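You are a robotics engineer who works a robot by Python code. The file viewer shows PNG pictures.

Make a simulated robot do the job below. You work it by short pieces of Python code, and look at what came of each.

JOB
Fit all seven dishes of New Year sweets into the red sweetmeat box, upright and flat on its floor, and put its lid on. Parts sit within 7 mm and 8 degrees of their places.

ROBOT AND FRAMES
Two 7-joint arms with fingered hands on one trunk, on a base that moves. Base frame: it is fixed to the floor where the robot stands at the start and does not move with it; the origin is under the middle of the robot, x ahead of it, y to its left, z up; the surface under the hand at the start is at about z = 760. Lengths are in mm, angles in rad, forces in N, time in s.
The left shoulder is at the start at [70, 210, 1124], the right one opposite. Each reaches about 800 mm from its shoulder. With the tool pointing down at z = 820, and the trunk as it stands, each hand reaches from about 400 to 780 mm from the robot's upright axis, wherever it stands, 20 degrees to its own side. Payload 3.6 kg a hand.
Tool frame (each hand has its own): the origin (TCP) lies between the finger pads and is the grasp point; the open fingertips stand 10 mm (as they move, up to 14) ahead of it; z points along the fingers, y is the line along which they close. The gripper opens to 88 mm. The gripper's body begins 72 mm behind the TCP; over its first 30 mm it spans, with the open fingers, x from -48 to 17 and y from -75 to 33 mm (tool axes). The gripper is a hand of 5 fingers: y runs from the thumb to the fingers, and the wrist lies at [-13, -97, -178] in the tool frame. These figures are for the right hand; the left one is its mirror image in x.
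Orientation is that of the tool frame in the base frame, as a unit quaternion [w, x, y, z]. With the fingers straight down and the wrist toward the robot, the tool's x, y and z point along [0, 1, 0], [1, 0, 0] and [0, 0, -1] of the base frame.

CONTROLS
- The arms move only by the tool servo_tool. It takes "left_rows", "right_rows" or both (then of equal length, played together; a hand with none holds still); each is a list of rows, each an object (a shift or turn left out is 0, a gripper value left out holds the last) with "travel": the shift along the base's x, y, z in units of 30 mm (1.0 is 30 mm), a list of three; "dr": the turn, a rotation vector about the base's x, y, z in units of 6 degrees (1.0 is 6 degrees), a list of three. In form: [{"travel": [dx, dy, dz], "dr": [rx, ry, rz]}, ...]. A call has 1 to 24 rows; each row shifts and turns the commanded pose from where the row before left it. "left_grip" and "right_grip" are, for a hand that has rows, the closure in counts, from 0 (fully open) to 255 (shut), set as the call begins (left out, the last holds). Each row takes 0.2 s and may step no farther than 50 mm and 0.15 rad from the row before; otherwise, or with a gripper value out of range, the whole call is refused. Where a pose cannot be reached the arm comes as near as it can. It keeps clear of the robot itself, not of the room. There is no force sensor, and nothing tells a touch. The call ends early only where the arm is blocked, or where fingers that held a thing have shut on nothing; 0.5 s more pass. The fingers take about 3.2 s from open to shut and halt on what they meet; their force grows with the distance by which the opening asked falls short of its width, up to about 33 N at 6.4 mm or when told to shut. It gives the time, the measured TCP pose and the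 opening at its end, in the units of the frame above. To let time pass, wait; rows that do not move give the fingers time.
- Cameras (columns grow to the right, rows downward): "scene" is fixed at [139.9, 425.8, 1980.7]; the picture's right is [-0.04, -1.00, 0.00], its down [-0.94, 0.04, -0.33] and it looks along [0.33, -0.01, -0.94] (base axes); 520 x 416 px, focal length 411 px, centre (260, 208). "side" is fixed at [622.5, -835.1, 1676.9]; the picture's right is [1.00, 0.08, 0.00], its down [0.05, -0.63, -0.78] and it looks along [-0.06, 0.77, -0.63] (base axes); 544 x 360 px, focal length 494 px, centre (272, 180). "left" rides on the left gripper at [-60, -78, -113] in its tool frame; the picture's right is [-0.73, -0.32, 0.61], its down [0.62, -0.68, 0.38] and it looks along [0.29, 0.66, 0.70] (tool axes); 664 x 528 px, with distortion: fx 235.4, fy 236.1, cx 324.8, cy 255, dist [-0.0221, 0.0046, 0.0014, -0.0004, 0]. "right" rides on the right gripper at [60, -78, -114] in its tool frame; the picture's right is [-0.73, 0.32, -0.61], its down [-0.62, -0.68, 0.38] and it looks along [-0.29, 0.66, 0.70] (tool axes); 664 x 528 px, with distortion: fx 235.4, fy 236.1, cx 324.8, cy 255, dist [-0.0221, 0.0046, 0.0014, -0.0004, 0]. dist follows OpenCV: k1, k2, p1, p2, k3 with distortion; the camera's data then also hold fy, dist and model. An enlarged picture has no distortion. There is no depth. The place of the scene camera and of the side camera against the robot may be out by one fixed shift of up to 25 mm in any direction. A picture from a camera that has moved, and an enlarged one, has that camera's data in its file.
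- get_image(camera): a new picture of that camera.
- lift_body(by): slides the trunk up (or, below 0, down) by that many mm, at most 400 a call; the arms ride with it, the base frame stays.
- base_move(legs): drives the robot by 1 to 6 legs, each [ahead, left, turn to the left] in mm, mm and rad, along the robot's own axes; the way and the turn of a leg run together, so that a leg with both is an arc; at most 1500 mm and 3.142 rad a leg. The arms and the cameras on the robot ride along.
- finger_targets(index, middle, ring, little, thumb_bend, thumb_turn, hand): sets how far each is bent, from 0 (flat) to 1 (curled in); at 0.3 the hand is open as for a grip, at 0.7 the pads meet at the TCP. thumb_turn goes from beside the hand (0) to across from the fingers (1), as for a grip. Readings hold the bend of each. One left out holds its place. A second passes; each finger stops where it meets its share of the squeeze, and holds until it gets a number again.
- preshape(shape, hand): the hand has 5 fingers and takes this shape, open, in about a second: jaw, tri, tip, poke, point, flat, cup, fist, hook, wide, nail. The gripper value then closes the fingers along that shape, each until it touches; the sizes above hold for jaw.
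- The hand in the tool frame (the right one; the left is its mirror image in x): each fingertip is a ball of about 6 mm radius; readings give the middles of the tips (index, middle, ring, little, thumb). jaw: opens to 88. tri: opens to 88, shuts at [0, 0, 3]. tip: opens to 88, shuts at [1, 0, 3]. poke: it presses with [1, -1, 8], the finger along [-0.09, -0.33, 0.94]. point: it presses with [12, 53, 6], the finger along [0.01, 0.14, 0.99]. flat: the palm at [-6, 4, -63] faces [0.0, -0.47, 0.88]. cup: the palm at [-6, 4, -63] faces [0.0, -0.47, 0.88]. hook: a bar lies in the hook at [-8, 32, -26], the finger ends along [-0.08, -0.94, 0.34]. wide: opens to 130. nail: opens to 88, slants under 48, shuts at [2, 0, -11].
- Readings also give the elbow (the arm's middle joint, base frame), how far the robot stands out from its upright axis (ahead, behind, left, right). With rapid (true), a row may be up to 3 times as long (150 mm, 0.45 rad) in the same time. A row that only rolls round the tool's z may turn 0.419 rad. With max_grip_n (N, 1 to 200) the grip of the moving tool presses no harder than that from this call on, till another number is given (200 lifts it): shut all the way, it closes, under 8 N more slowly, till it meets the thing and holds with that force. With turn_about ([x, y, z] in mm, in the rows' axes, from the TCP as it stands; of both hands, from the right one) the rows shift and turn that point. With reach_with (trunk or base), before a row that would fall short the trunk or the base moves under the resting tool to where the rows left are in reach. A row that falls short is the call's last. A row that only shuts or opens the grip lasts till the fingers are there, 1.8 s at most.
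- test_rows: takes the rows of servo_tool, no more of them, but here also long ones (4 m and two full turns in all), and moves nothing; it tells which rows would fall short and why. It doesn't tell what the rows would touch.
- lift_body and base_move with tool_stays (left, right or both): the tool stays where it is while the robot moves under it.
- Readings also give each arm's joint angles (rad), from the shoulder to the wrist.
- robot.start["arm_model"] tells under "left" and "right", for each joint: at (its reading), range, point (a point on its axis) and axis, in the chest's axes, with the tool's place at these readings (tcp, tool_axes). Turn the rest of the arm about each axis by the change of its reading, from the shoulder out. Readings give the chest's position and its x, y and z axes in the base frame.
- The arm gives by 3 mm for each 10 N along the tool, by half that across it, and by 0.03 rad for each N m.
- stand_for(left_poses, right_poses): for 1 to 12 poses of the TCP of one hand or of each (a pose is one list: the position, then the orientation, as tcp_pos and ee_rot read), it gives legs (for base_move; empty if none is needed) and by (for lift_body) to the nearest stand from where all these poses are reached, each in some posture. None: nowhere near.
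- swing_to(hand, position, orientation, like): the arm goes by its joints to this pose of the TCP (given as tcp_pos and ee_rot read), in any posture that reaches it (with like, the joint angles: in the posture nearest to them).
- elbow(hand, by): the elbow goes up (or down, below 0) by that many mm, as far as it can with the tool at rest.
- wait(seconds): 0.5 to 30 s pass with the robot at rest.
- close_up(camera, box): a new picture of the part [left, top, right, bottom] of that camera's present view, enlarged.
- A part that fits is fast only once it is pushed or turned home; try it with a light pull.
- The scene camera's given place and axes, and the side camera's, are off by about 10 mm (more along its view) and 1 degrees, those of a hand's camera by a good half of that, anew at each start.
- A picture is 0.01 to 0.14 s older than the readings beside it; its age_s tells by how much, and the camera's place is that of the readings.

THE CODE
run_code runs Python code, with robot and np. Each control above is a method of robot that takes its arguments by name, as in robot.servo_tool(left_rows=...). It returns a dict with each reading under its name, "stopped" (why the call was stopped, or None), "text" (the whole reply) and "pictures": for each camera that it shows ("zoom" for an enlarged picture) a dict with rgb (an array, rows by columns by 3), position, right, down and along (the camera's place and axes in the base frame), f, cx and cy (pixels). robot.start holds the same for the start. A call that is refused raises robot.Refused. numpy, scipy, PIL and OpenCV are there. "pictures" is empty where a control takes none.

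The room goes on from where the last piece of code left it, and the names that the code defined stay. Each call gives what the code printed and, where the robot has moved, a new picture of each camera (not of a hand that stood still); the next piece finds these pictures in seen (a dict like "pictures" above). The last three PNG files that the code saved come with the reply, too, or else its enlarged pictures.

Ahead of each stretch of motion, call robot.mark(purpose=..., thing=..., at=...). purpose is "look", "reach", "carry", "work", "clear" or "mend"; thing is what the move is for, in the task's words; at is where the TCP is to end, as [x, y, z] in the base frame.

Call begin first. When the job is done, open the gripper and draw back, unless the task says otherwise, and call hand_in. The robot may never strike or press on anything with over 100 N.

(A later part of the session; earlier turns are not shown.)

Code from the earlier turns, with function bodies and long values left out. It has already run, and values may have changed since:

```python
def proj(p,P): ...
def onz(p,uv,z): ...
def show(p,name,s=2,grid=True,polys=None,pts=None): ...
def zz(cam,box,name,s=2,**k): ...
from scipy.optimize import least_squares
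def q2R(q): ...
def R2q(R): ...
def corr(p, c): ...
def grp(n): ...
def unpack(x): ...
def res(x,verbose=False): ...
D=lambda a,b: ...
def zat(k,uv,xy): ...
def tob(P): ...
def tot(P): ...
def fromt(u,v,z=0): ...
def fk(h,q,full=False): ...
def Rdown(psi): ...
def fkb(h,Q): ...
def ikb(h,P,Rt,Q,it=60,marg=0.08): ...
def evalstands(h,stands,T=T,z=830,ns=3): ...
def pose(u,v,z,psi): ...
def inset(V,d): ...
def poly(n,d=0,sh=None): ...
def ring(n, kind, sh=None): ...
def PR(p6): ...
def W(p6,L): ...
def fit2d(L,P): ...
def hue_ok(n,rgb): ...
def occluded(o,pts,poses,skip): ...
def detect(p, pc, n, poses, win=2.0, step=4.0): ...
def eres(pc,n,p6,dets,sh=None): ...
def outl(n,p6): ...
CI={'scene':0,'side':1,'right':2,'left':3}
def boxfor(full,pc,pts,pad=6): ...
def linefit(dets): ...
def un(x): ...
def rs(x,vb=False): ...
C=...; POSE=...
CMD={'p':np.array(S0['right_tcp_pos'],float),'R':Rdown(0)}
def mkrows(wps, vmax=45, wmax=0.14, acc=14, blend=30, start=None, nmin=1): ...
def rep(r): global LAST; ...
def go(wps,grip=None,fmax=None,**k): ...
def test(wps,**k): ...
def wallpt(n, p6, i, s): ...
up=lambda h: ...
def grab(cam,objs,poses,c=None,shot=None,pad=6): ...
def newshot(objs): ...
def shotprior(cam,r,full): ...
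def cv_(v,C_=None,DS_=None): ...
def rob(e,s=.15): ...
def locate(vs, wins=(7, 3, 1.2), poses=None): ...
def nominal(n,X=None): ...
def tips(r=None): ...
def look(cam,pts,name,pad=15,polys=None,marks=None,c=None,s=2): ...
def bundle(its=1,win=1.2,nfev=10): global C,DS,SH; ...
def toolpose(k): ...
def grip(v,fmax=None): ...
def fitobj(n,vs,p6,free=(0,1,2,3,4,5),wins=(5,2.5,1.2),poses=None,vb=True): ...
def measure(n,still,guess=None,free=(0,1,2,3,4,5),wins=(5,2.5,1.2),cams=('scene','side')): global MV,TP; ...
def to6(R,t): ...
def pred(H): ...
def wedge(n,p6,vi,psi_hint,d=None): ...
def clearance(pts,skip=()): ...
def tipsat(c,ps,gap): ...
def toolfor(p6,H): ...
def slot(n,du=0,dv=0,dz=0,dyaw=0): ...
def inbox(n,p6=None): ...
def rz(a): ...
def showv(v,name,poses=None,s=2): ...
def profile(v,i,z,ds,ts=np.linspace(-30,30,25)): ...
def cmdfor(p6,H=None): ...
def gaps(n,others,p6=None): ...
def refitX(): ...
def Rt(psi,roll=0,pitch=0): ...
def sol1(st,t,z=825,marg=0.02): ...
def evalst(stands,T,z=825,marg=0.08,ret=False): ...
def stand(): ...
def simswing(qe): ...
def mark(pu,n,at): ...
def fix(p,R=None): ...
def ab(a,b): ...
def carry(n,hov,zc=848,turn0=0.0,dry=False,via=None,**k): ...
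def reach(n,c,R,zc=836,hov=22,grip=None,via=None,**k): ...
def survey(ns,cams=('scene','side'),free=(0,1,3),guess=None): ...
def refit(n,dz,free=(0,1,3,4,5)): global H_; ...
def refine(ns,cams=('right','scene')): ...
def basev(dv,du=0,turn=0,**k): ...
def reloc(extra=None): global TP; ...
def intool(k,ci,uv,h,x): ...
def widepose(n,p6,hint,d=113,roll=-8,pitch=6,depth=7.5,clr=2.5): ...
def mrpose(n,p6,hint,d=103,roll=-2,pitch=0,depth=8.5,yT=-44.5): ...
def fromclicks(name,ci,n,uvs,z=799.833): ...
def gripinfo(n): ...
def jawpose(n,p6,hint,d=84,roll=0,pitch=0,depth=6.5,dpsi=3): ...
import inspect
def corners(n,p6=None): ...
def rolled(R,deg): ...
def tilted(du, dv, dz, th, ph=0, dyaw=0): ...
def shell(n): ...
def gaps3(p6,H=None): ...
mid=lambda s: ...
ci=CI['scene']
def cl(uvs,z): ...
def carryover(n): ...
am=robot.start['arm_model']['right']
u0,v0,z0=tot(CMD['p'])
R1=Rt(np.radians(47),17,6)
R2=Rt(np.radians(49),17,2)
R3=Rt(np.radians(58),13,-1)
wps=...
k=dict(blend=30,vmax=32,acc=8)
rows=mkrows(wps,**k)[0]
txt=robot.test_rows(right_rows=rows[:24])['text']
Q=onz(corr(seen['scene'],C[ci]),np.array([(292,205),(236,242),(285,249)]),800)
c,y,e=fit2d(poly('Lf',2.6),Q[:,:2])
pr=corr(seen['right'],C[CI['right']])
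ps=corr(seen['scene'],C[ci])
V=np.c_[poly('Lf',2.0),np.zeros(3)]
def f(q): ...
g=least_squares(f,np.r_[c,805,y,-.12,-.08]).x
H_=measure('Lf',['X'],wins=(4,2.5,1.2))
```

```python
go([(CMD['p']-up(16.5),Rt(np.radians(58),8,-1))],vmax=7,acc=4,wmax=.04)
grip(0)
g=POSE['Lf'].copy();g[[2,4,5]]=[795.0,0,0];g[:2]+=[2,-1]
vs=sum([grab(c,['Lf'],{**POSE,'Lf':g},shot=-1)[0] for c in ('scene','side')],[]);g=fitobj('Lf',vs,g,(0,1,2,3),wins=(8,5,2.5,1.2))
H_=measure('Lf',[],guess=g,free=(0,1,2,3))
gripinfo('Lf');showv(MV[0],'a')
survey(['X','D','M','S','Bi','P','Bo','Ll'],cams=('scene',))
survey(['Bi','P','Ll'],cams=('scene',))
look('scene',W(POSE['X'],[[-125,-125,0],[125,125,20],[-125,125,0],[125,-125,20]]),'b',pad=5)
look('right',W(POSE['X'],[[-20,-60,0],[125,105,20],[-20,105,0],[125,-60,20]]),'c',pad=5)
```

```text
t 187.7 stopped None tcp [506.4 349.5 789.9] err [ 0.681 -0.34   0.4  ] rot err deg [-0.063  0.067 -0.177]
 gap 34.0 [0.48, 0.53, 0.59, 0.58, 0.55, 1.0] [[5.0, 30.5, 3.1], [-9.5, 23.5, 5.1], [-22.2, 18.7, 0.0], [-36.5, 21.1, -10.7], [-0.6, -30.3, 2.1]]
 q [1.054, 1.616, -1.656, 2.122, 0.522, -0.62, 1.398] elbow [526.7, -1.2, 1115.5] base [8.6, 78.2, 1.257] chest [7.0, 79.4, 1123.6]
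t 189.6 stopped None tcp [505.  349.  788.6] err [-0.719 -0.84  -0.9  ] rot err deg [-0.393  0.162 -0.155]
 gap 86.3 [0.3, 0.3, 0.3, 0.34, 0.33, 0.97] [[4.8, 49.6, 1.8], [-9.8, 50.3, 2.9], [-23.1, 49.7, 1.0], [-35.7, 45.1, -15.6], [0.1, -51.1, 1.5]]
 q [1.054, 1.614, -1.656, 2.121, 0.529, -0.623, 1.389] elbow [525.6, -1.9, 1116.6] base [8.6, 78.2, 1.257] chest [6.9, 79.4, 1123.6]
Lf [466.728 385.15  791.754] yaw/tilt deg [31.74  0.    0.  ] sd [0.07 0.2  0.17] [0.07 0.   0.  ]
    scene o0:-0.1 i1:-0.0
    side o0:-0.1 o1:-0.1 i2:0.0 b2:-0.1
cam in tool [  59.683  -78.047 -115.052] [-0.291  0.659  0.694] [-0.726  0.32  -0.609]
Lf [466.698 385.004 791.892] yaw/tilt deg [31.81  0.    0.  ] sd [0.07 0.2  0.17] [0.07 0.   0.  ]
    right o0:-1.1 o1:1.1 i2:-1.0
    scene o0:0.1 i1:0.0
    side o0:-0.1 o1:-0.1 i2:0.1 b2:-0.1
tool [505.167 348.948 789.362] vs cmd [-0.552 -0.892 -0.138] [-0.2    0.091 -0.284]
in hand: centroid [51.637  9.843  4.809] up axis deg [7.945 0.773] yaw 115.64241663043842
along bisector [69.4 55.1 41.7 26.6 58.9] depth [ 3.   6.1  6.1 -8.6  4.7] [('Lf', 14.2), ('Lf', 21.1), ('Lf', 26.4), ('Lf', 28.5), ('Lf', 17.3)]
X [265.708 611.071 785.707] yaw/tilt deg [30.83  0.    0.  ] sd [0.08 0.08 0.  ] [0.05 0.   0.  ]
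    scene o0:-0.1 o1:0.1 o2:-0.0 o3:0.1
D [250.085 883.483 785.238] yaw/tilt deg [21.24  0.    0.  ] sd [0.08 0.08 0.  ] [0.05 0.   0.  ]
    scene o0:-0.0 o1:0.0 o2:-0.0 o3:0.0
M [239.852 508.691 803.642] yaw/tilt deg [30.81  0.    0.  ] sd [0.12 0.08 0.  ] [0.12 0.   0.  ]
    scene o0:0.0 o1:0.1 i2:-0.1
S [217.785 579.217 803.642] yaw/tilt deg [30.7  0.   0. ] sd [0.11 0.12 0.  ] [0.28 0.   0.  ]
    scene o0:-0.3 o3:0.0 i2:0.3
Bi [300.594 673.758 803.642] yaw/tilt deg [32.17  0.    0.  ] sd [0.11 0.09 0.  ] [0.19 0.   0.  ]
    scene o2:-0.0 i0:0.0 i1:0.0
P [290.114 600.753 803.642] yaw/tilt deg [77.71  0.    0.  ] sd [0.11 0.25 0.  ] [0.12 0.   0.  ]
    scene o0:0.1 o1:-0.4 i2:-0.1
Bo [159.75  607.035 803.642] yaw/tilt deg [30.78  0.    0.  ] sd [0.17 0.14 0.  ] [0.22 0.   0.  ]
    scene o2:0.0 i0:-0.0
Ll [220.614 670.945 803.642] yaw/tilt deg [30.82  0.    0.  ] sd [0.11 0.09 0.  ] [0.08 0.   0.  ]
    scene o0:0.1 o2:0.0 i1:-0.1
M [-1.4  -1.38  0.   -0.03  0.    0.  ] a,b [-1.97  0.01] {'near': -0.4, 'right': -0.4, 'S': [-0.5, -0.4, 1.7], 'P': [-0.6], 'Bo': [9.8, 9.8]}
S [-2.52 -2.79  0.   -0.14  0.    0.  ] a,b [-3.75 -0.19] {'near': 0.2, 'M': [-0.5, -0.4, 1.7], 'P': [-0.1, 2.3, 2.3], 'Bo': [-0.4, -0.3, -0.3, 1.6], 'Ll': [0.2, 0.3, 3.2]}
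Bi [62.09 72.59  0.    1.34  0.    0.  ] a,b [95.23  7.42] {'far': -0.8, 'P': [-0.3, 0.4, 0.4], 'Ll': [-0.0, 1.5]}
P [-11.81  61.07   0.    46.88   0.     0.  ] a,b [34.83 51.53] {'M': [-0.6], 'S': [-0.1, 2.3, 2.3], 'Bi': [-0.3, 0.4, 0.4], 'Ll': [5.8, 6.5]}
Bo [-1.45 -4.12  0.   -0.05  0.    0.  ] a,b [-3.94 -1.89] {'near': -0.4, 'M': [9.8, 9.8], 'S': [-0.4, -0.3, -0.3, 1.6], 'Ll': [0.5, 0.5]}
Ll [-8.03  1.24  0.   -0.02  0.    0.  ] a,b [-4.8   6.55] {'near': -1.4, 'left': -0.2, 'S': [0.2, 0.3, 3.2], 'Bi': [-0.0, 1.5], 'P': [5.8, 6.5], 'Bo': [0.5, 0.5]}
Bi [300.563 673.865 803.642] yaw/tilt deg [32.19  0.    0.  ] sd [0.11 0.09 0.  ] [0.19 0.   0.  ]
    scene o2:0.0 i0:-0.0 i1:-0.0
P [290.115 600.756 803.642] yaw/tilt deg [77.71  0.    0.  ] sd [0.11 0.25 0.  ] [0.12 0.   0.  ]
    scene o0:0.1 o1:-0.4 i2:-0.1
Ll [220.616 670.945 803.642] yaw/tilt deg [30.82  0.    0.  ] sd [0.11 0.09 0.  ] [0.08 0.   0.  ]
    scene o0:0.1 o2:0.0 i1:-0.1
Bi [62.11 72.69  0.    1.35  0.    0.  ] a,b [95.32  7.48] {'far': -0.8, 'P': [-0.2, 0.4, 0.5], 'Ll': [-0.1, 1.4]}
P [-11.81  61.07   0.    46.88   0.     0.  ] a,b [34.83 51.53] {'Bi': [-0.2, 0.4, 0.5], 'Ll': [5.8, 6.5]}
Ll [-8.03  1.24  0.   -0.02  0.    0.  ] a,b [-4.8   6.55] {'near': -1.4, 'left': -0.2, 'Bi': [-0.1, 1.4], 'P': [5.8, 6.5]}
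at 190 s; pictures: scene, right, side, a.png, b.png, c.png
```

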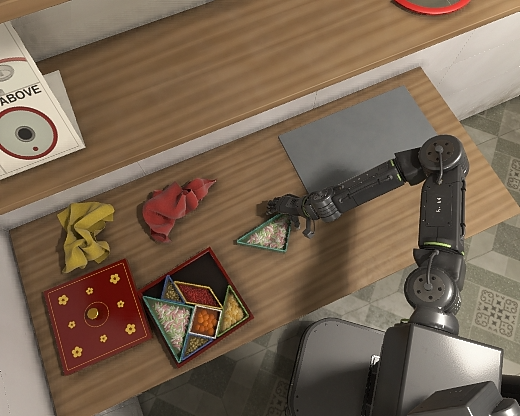

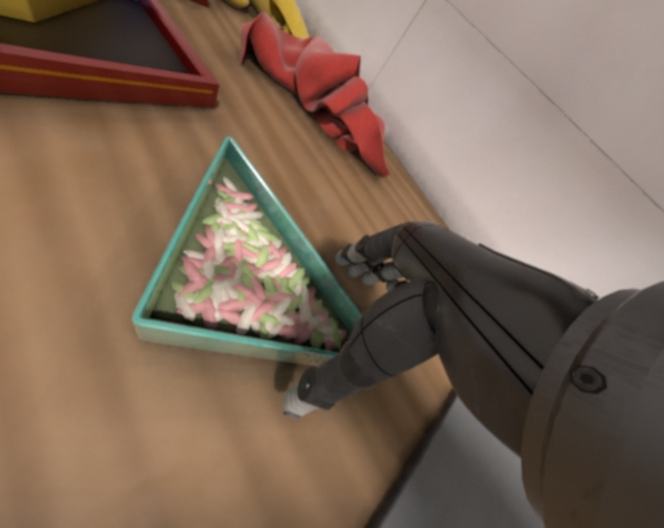

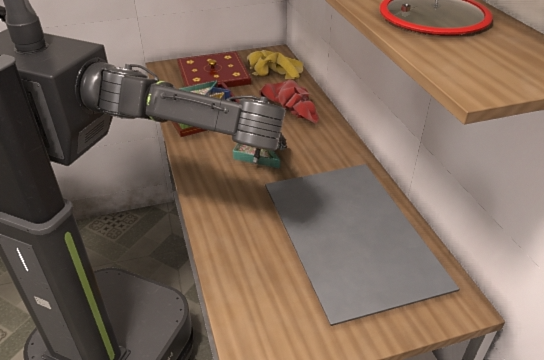

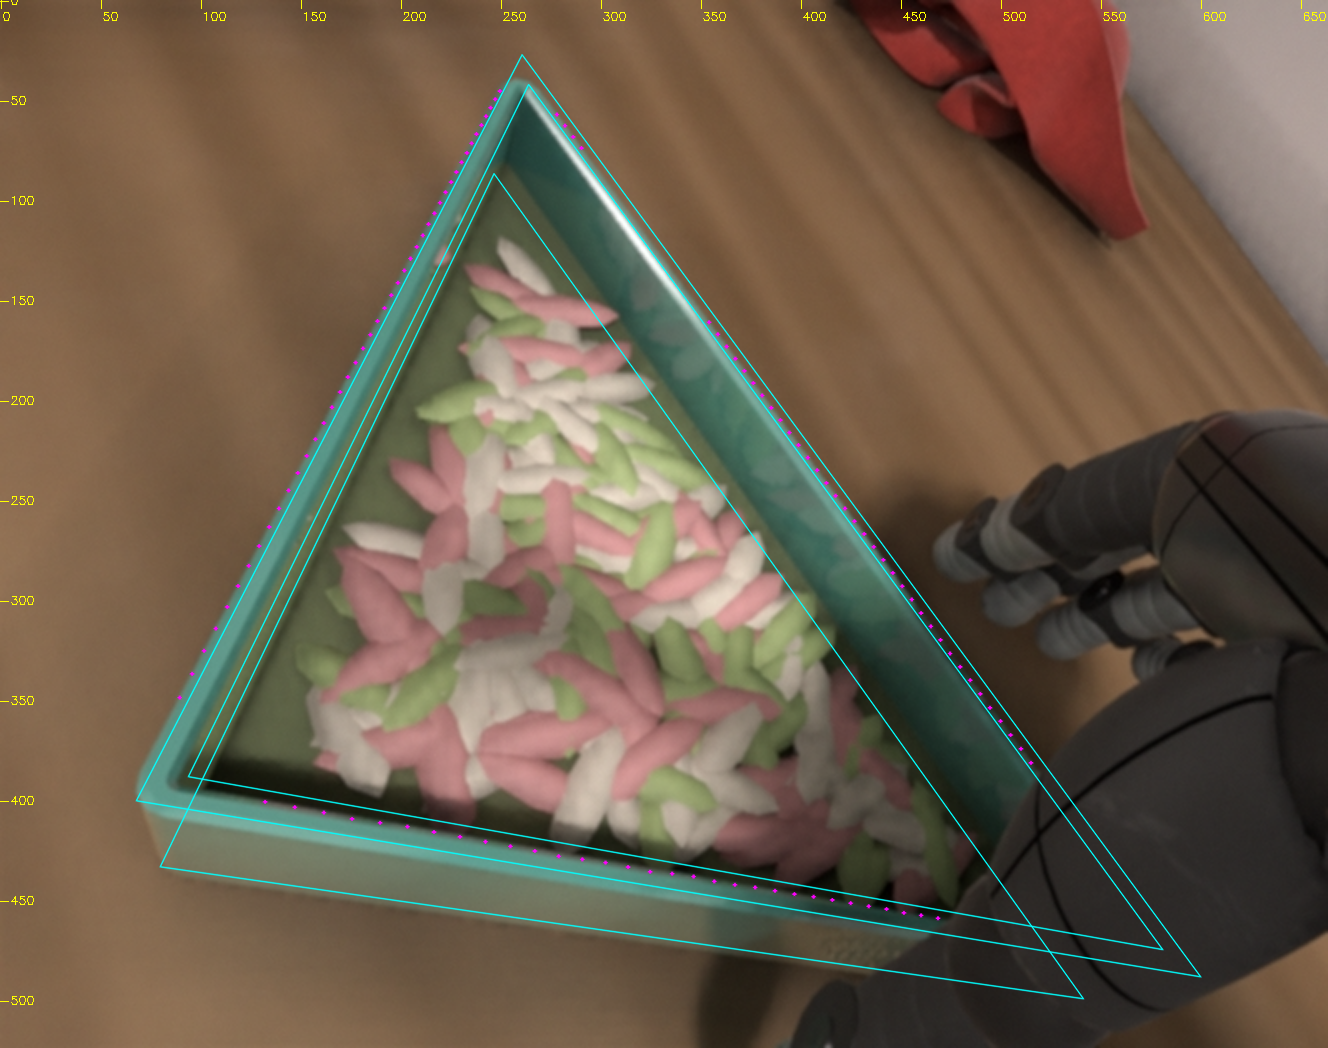

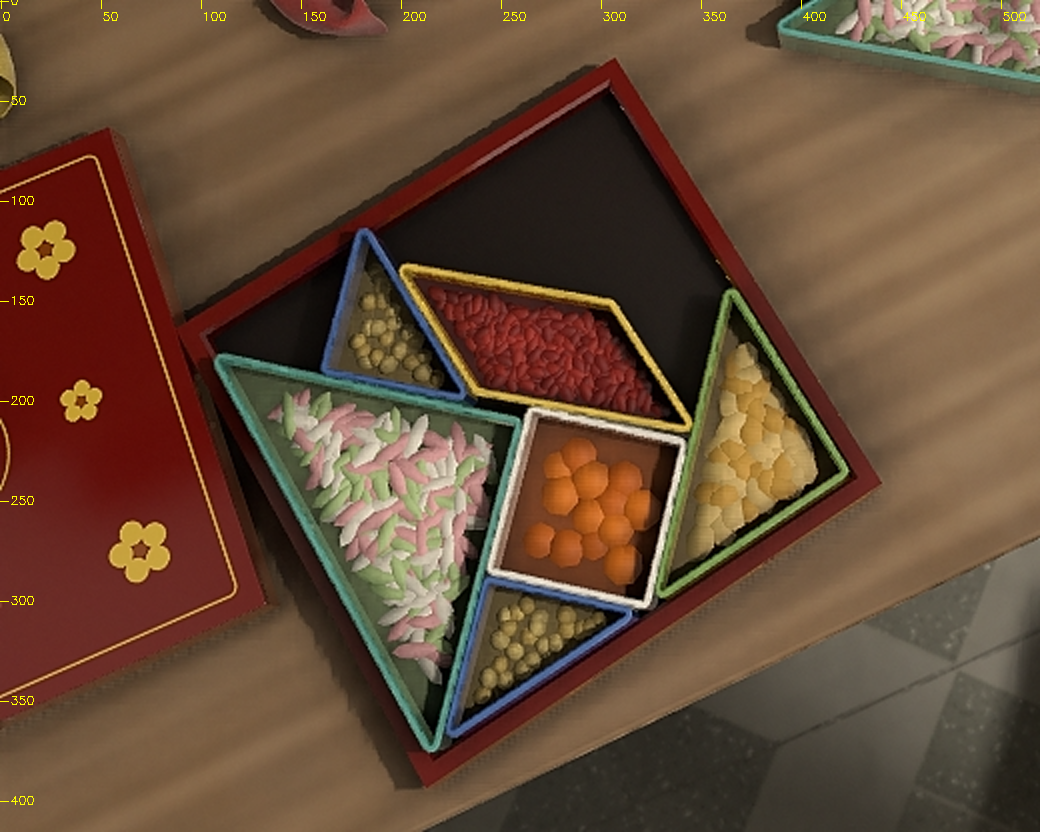

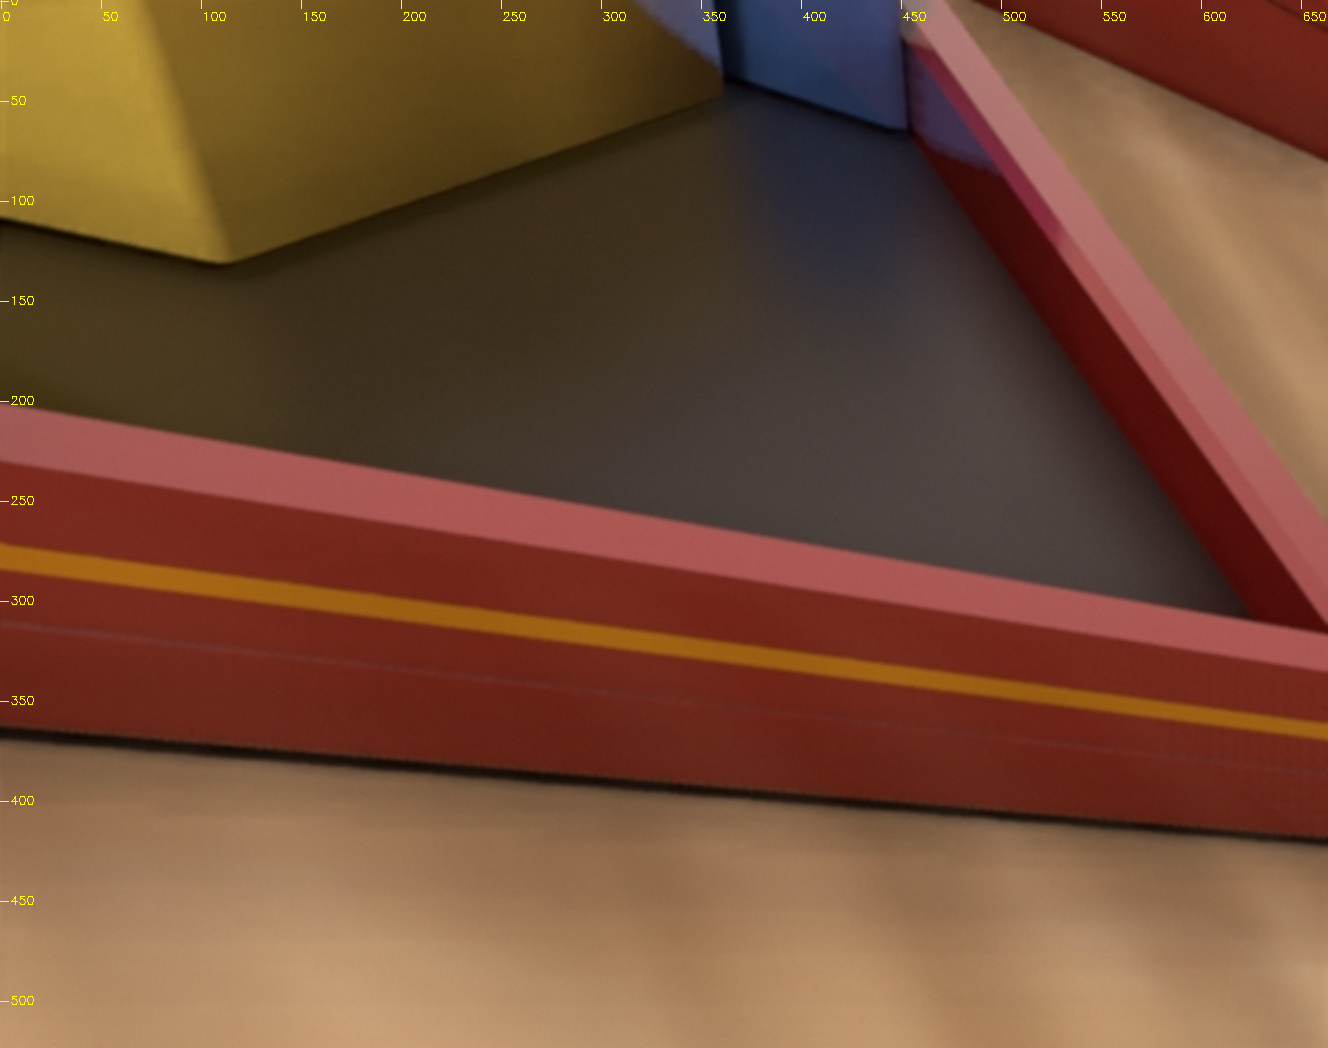

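```python
XB=lambda x,y,z=0:W(POSE['X'],[[x,y,z]])[0]
YX=POSE['X'][3]
Rp=Rt(YX+np.radians(55),0,0)
def inP(p6,s,o):
    V=poly('P');d=(V[0]-V[1])/np.linalg.norm(V[0]-V[1]);return W(p6,[np.r_[V[1]+s*d+[0,o],0]])[0]
def inC(n,p6,vi,s):
    V=poly(n);v=V[vi];a=V[vi-1]-v;b=V[(vi+1)%len(V)]-v;bi=a/np.linalg.norm(a)+b/np.linalg.norm(b);bi/=np.linalg.norm(bi);return W(p6,[np.r_[v+s*bi,0]])[0]
pts=[inP(POSE['P'],40,13),inP(slot('P',-4.3,-.8),40,8.5),inC('Bi',POSE['Bi'],1,34),inC('Bi',slot('Bi',-2,-1.5),1,26),inC('Ll',POSE['Ll'],0,34),inC('Ll',slot('Ll',-4.5,1),0,20)]
print([np.round(tot(p)) for p in pts])
for R_ in (Rp,Rt(YX+np.radians(50),0,-6)):
    w=[(CMD['p']+up(45),None)]+[(p-up(4),R_) for p in pts]
    print(robot.test_rows(right_rows=mkrows(w,vmax=70,wmax=.22,acc=40,blend=1)[0])['text'])
```

```text
[array([524., 480., 804.]), array([550., 382., 804.]), array([505., 509., 804.]), array([447., 421., 804.]), array([523., 579., 804.]), array([538., 587., 804.])]
every row is in reach
right fingertips at the last pose, as now bent (base frame): [[285.0, 792.0, 797.0], [300.0, 791.0, 796.0], [313.0, 790.0, 799.0], [326.0, 784.0, 815.0], [283.0, 691.0, 798.0]]
every row is in reach
right fingertips at the last pose, as now bent (base frame): [[290.0, 792.0, 803.0], [305.0, 790.0, 802.0], [317.0, 788.0, 804.0], [329.0, 779.0, 819.0], [279.0, 692.0, 793.0]]
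at 190 s; pictures: scene, side
```

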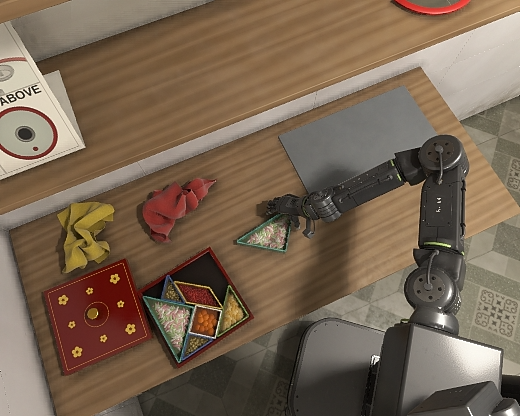

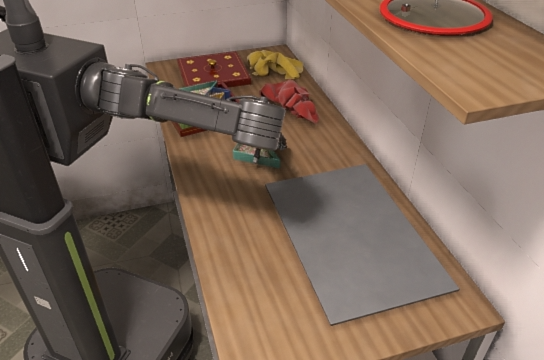

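```python
p1=inP(POSE['P'],42,14)
mark('mend','P',pts[1]-up(4))
go([(CMD['p']+up(48),None),(np.r_[p1[:2]-[0.5,1.5],838],Rp)],blend=16,vmax=49,acc=19)
r=robot.preshape(shape='poke',hand='right');rep(r)
measure('P',['X','D','M','S','Ll'],free=(0,1,3))
print(inbox('P'))
showv(MV[0],'a')
```

```text
t 193.2 stopped None tcp [310.9 632.6 835.7] err [ 0.51  -1.858 -2.3  ] rot err deg [-0.123 -0.225  0.038]
 gap 86.3 [0.3, 0.3, 0.3, 0.34, 0.33, 0.97] [[4.8, 49.6, 1.8], [-9.8, 50.3, 2.9], [-23.1, 49.7, 1.0], [-35.7, 45.1, -15.6], [0.1, -51.1, 1.5]]
 q [1.349, 0.621, -1.588, 1.525, 0.904, -0.946, 0.874] elbow [453.4, 279.7, 1066.9] base [8.6, 78.2, 1.257] chest [6.8, 81.6, 1124.7]
t 194.8 stopped None tcp [311.1 632.7 835.5] err [ 0.71  -1.758 -2.5  ] rot err deg [-0.123 -0.225  0.038]
 gap 0.0 [0.67, 0.9, 0.91, 0.92, 1.0, 0.95] [[1.1, 5.5, 3.4], [-6.6, -3.1, -34.9], [-21.1, -5.8, -41.6], [-32.8, -5.5, -47.0], [8.4, 1.1, -32.9]]
 q [1.347, 0.62, -1.588, 1.524, 0.904, -0.946, 0.873] elbow [455.0, 282.1, 1066.6] base [8.6, 78.2, 1.257] chest [6.8, 81.6, 1124.7]
cam in tool [  60.106  -77.775 -115.102] [-0.291  0.658  0.695] [-0.726  0.321 -0.608]
('right', 66) [ 1.642 -0.507  1.318  0.001  0.001 -0.   ] 13 18.4
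P [289.999 600.622 803.642] yaw/tilt deg [77.9  0.   0. ] sd [0.07 0.13 0.  ] [0.08 0.   0.  ]
    right o0:0.1 o1:-0.0 o3:0.4 i2:0.1
    scene o1:0.3 i2:0.1
    side o2:0.1 i0:0.2 i3:0.3 b0:0.0
tool [312.064 634.436 837.1  ] vs cmd [ 1.674 -0.022 -0.9  ] [ 0.098 -0.171 -0.055]
in hand: centroid [ 19.612 -35.411  33.334] up axis deg [-0.163  0.111] yaw 97.88063752123024
[-11.98  61.02   0.    47.06   0.     0.  ]
at 195 s; pictures: scene, right, side, a.png
```

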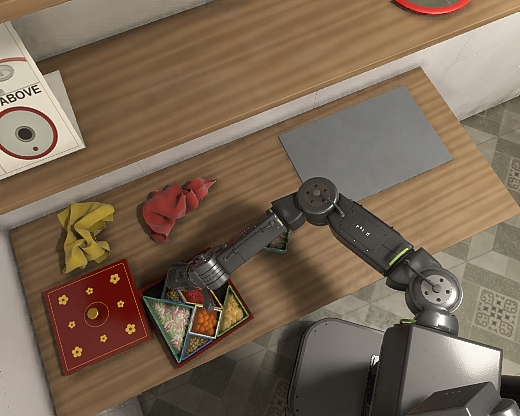

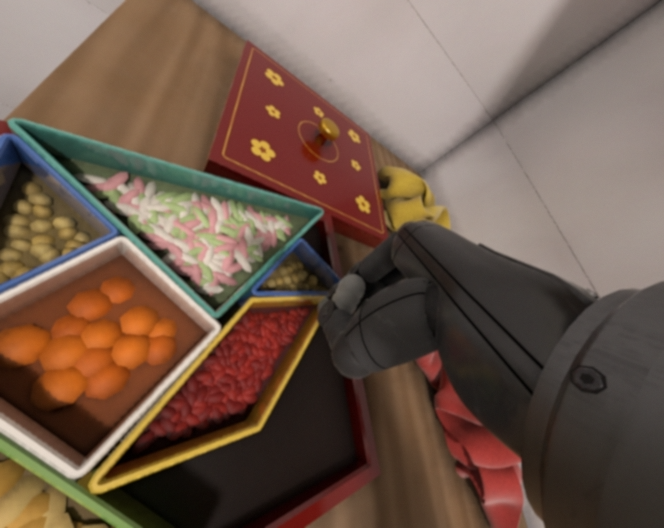

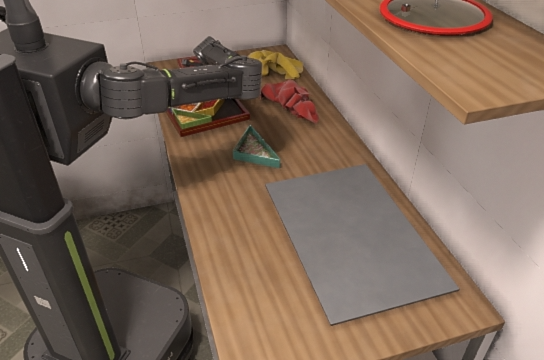

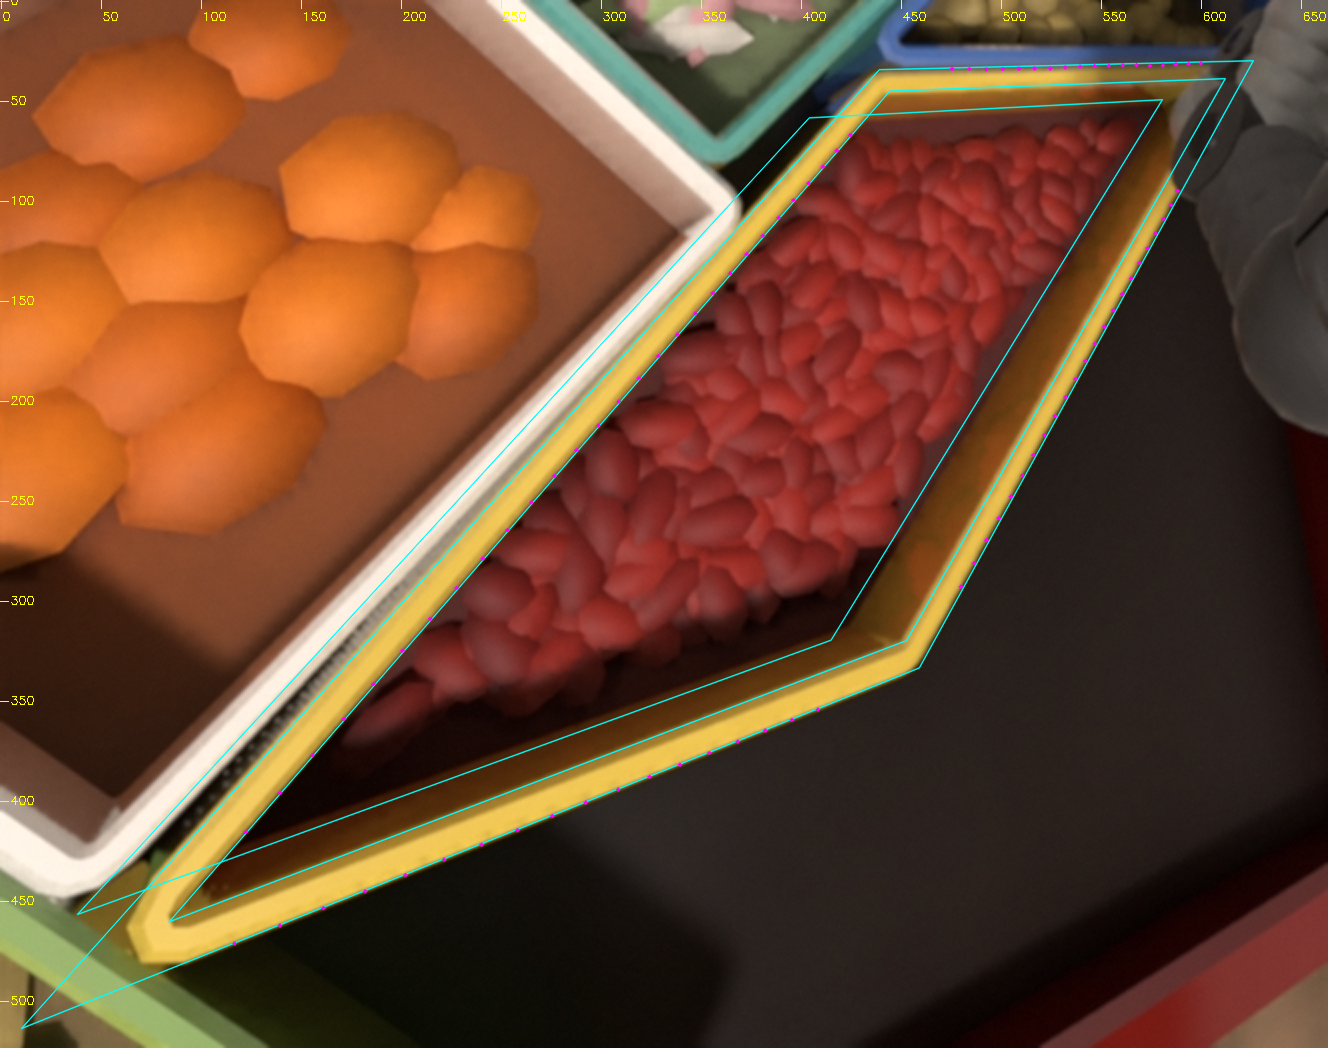

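```python
FT=np.array([1.1,5.5,3.4]);ZT=797.0
def tipcmd(q,z=ZT): return (fix(np.r_[q[:2],z]-TP[1]@FT)[0],None)
def screw(pa,pb,s):
    a=pb[3]-pa[3];R2=lambda x:np.array([[np.cos(x),-np.sin(x)],[np.sin(x),np.cos(x)]])
    c=np.linalg.solve(np.eye(2)-R2(a),pb[:2]-R2(a)@pa[:2]);q=pa.copy();q[:2]=c+R2(a*s)@(pa[:2]-c);q[3]+=a*s;return q
Pa=POSE['P'].copy();Pb=slot('P',-3.6,-0.6)
for s in (0,.25,.5,.75,1): print(s,gaps('P',['M','S','Ll'],screw(Pa,Pb,s)))
w=[tipcmd(inP(Pa,42,14.5),808),tipcmd(inP(Pa,42,14.5))]+[tipcmd(inP(screw(Pa,Pb,s),42,8.3)) for s in np.linspace(0.05,1,7)]
go(w,blend=3,vmax=12,acc=4)
POSE['P']=Pb.copy()
measure('P',['X','D','M','S','Ll'],free=(0,1,3),wins=(7,4,2,1.2))
print(inbox('P'),gaps('P',['M','S']))
showv(MV[0],'a')
```

```text
0 {'M': [-0.8], 'S': [-0.2, 2.5, 2.5], 'Ll': [5.6, 6.4]}
0.25 {'M': [-0.3], 'S': [3.0, 3.0]}
0.5 {'far': 4.7, 'M': [0.0], 'S': [3.5, 3.5]}
0.75 {'far': 4.3, 'M': [0.2], 'S': [4.1, 4.1]}
1 {'right': 0.5, 'M': [0.3, 0.4, 2.5], 'S': [4.7, 4.8]}
t 198.2 stopped None tcp [370.6 550.  802.4] err [-0.    -0.461  1.107] rot err deg [-0.008 -0.229  0.038]
 gap 0.0 [0.7, 0.93, 0.95, 0.96, 1.0, 1.0] [[2.9, 1.7, 3.2], [-6.8, -3.0, -38.9], [-21.3, -5.5, -46.8], [-31.3, -7.1, -51.2], [5.3, -3.1, -34.7]]
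 q [1.274, 0.92, -1.641, 1.773, 0.806, -0.84, 0.913] elbow [507.0, 201.5, 1063.4] base [8.6, 78.2, 1.257] chest [6.9, 81.5, 1124.7]
cam in tool [  59.665  -78.314 -113.251] [-0.291  0.659  0.694] [-0.726  0.32  -0.608]
('right', 67) [ 1.509 -1.109  2.317 -0.001 -0.001  0.001] 14 9.1
P [336.068 555.413 803.642] yaw/tilt deg [30.92  0.    0.  ] sd [0.11 0.05 0.  ] [0.09 0.   0.  ]
    right o1:0.0 o2:0.0 i0:0.1 i3:-0.2
    scene o0:0.1 o1:0.1 o2:0.0 i3:-0.2
    side i0:0.3 i3:0.3
tool [371.798 552.062 801.487] vs cmd [1.198 1.6   0.195] [ 0.166 -0.117 -0.092]
in hand: centroid [35.877  0.696 -2.218] up axis deg [-0.105  0.174] yaw 144.82645177130064
[ 4.41 -1.41  0.    0.08  0.    0.  ] {'far': 2.2, 'right': -0.4, 'M': [5.3, 5.4], 'S': [11.0, 12.0]}
at 198 s; pictures: scene, right, side, a.png
```

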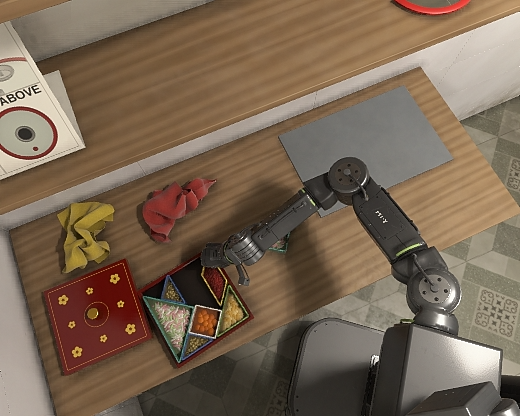

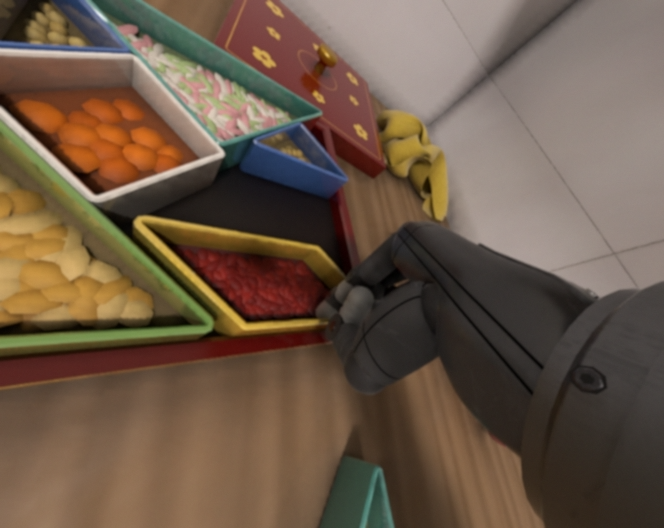

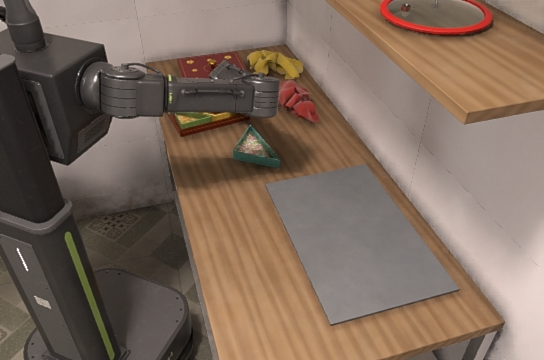

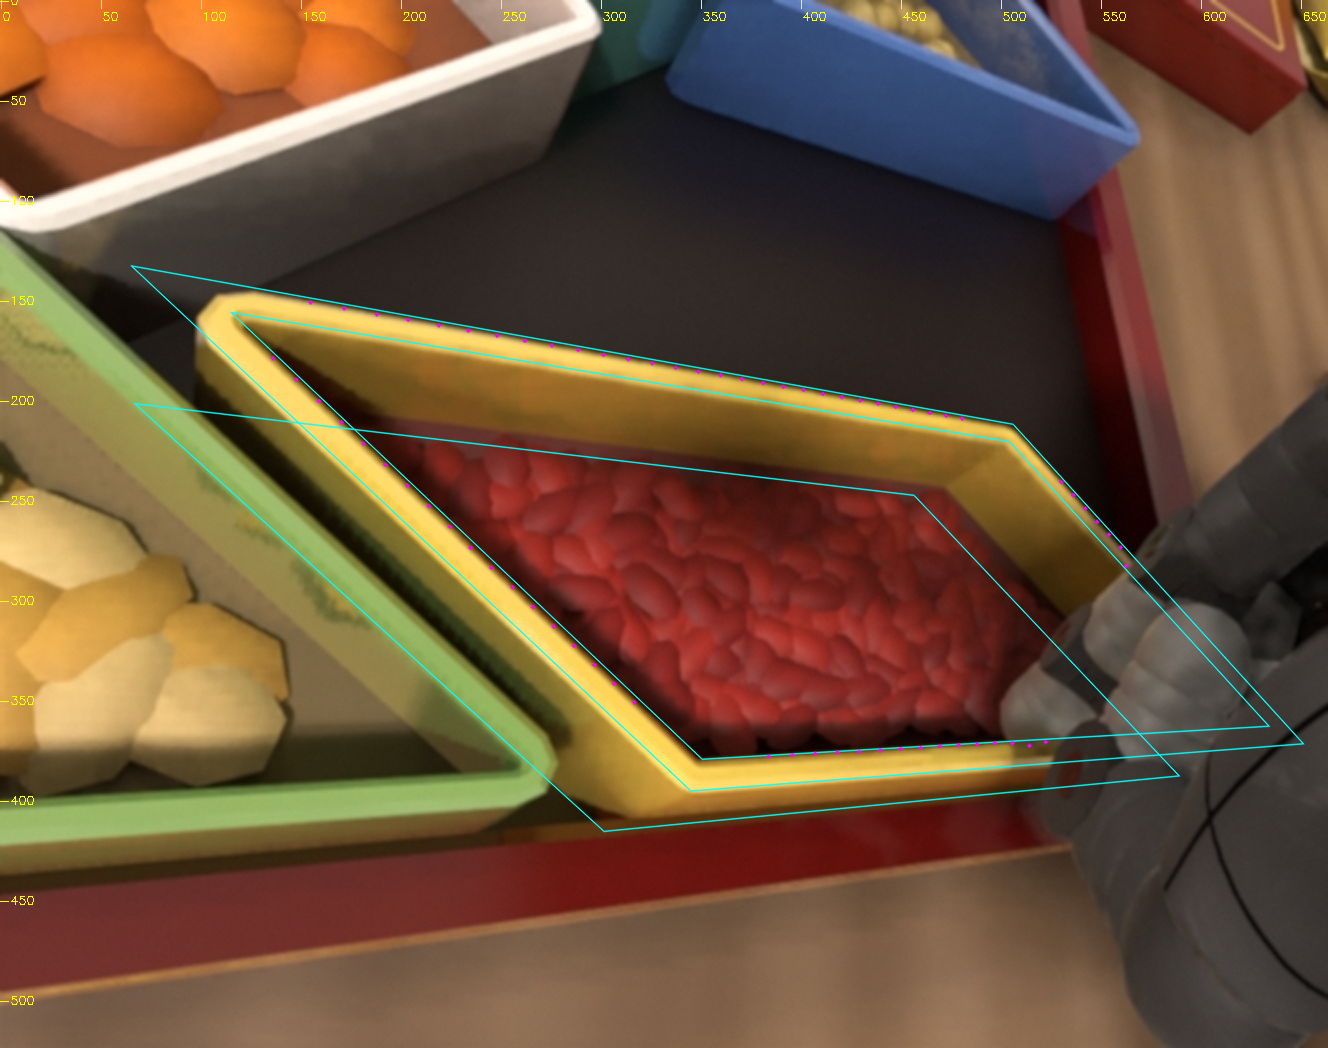

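```python
FT=np.array([1.5,1.5,3.2])
def outP(p6,o,s=0.5):
    V=poly('P');return W(p6,[np.r_[V[1]*(1-s)+V[2]*s+o*np.array([1,1])/2**.5,0]])[0]
Pa=POSE['P'].copy();Pb=slot('P',-3.3,-1.2)
q0=TP[0]+TP[1]@FT;ex,ey=PR(POSE['X'])[:,0],PR(POSE['X'])[:,1]
qs=outP(Pa,5)+11*ex+3*ey;qe=outP(Pb,5)
b0=inC('Bi',POSE['Bi'],1,36)
w=[tipcmd(q0+3*ey,818),tipcmd(qs,818),tipcmd(qs),tipcmd(qe)]
go(w,blend=5,vmax=14,acc=4.5)
POSE['P']=Pb.copy()
measure('P',['X','D','M','S','Ll'],free=(0,1,3),wins=(5,2,1.2))
print(inbox('P'),gaps('P',['M','S']))
survey(['X','M','S','Bi','Ll'],cams=('scene',))
```

```text
t 200.7 stopped None tcp [377.8 579.7 801.1] err [ 0.68  -1.26   1.097] rot err deg [-0.008 -0.229  0.038]
 gap 0.0 [0.7, 0.93, 0.95, 0.96, 1.0, 1.0] [[2.9, 1.7, 3.2], [-6.8, -3.0, -38.9], [-21.3, -5.5, -46.8], [-31.3, -7.1, -51.2], [5.3, -3.1, -34.7]]
 q [1.297, 0.843, -1.644, 1.632, 0.88, -0.806, 0.834] elbow [495.9, 224.2, 1061.9] base [8.6, 78.3, 1.257] chest [6.9, 81.5, 1123.8]
cam in tool [  59.804  -76.419 -112.851] [-0.292  0.658  0.695] [-0.726  0.32  -0.608]
('right', 68) [ 1.874 -0.352  0.954  0.001 -0.    -0.   ] 14 6.3
P [330.526 552.132 803.642] yaw/tilt deg [30.68  0.    0.  ] sd [0.11 0.05 0.  ] [0.07 0.   0.  ]
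    right o0:0.1 o1:-0.4 o2:0.2 i3:-0.0
    scene o0:0.1 o1:0.1 o2:-0.1 i3:-0.1
    side o2:0.2 i0:0.3 i3:0.3
tool [379.378 582.347 800.743] vs cmd [2.258 1.387 0.74 ] [ 0.168 -0.185 -0.093]
in hand: centroid [ 46.464 -33.75   -3.144] up axis deg [-0.172  0.181] yaw 145.0566104796066
[-2.03 -1.39  0.   -0.15  0.    0.  ] {'far': 8.8, 'right': -0.5, 'M': [0.9, 1.1], 'S': [6.3, 6.4]}
X [265.7   611.073 785.707] yaw/tilt deg [30.83  0.    0.  ] sd [0.08 0.08 0.  ] [0.06 0.   0.  ]
    scene o0:-0.1 o1:0.1 o2:-0.1 o3:0.1
M [239.784 508.615 803.642] yaw/tilt deg [30.66  0.    0.  ] sd [0.13 0.09 0.  ] [0.14 0.   0.  ]
    scene o0:-0.1 o1:-0.2 i2:0.1
S [217.895 579.209 803.642] yaw/tilt deg [30.85  0.    0.  ] sd [0.11 0.12 0.  ] [0.27 0.   0.  ]
    scene o0:-0.2 o3:0.0 i2:0.2
Bi [300.601 673.894 803.642] yaw/tilt deg [32.13  0.    0.  ] sd [0.1  0.08 0.  ] [0.16 0.   0.  ]
    scene o2:-0.0 i0:0.0 i1:-0.0 b1:-0.1
Ll [220.658 670.963 803.642] yaw/tilt deg [30.82  0.    0.  ] sd [0.11 0.09 0.  ] [0.08 0.   0.  ]
    scene o0:0.1 o2:0.0 i1:-0.1
M [-1.48 -1.42  0.   -0.17  0.    0.  ] a,b [-2.05  0.04] {'near': -0.5, 'right': -0.6, 'S': [-0.6, -0.3, 1.4]}
S [-2.42 -2.86  0.    0.02  0.    0.  ] a,b [-3.73 -0.31] {'near': 0.3, 'M': [-0.6, -0.3, 1.4], 'Ll': [0.3, 0.3, 3.1]}
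Bi [62.16 72.7   0.    1.3   0.    0.  ] a,b [95.36  7.45] {'far': -0.8, 'Ll': [-0.1, 1.4]}
Ll [-7.98  1.23  0.   -0.01  0.    0.  ] a,b [-4.77  6.51] {'near': -1.3, 'left': -0.2, 'S': [0.3, 0.3, 3.1], 'Bi': [-0.1, 1.4]}
at 201 s; pictures: scene, right, side, 1024_zoom.png, 1026_zoom.png, 1028_zoom.png
```

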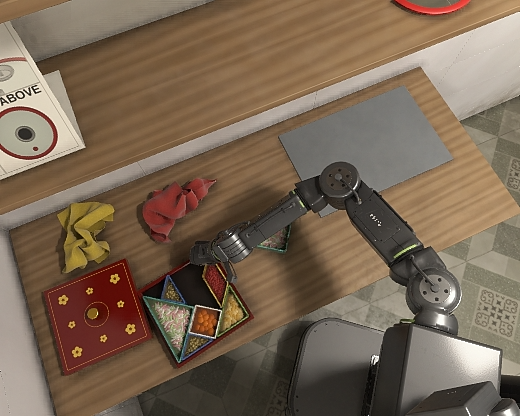

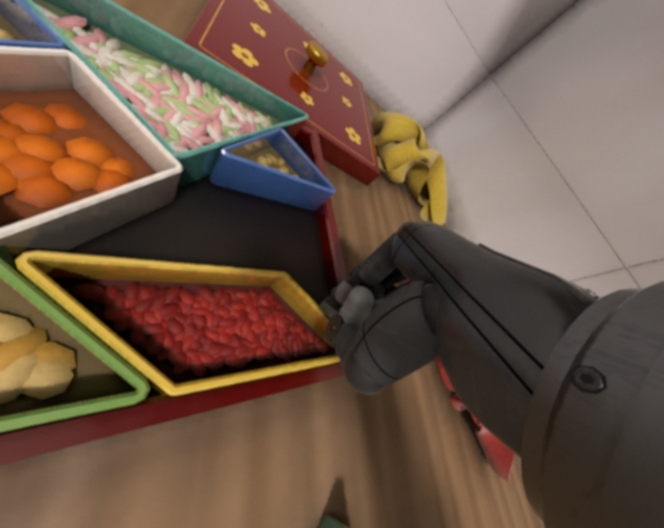

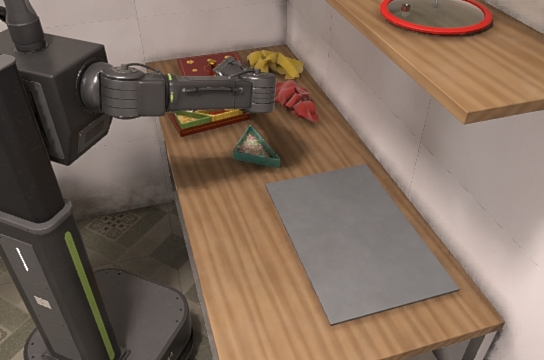

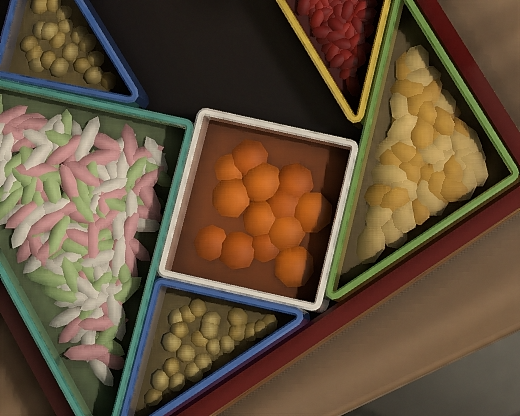

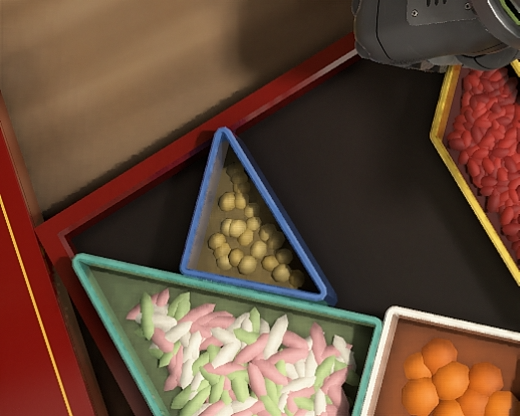

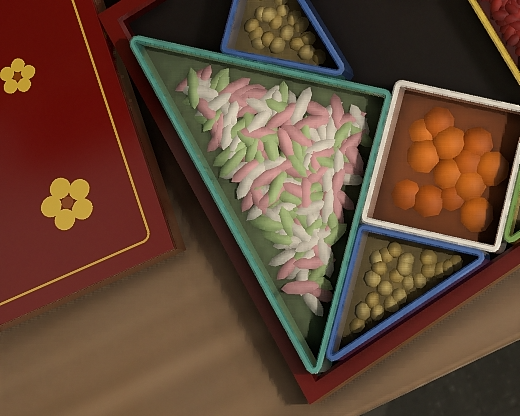

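```python
FT=np.array([2.0,1.5,3.2])
q0=TP[0]+TP[1]@FT
Ba=POSE['Bi'].copy();b0=inC('Bi',Ba,1,36);bc=b0-5*ex-5.6*ey
qb=PR(Ba).T@(bc-Ba[:3])
at=lambda a,b:W(slot('Bi',*ab(a,b)),[qb])[0]
w=[tipcmd(q0+2*ex+3*ey,818),tipcmd(b0,818),tipcmd(b0),tipcmd(bc),tipcmd(at(76,-2.5)),tipcmd(at(12,-1.2)),tipcmd(at(-2.4,-0.3))]
mark('mend','Bi',w[-1][0])
k=dict(blend=5,vmax=14,acc=4.5);print(len(mkrows(w,**k)[0]))
go(w,**k)
POSE['Bi']=slot('Bi',*ab(0,0))
measure('Bi',['X','D','M','S','Ll'],free=(0,1,3),wins=(7,4,2,1.2))
print(inbox('Bi'),gaps('Bi',['M','S','P']))
showv(MV[0],'a')
```

```text
22
t 205.5 stopped None tcp [267.3 554.3 799.8] err [0.349 1.081 0.338] rot err deg [-0.008 -0.229  0.038]
 gap 0.0 [0.7, 0.93, 0.95, 0.96, 1.0, 1.0] [[2.9, 1.7, 3.2], [-6.8, -3.0, -38.9], [-21.3, -5.5, -46.8], [-31.3, -7.1, -51.2], [5.3, -3.1, -34.7]]
 q [1.248, 0.719, -1.641, 1.868, 0.646, -1.051, 1.169] elbow [470.3, 250.2, 1041.8] base [8.6, 78.2, 1.257] chest [6.5, 81.5, 1124.2]
cam in tool [  59.218  -78.984 -112.849] [-0.292  0.658  0.695] [-0.726  0.32  -0.608]
('right', 69) [ 1.999 -1.247  1.341  0.001 -0.001  0.001] 16 17.8
Bi [285.057 581.991 803.642] yaw/tilt deg [36.35  0.    0.  ] sd [0.18 0.12 0.  ] [0.35 0.   0.  ]
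    right i0:0.0
    scene o2:0.0
    side 
tool [268.799 555.3   799.5  ] vs cmd [1.849 2.082 0.038] [ 0.186 -0.083 -0.102]
in hand: centroid [-14.231  27.84   -4.032] up axis deg [-0.069  0.191] yaw 139.38259878837027
[1.72 1.75 0.   5.52 0.   0.  ] {'M': [9.6], 'S': [-0.6, 0.3], 'P': [0.0, 1.8]}
at 206 s; pictures: scene, right, side, a.png
```

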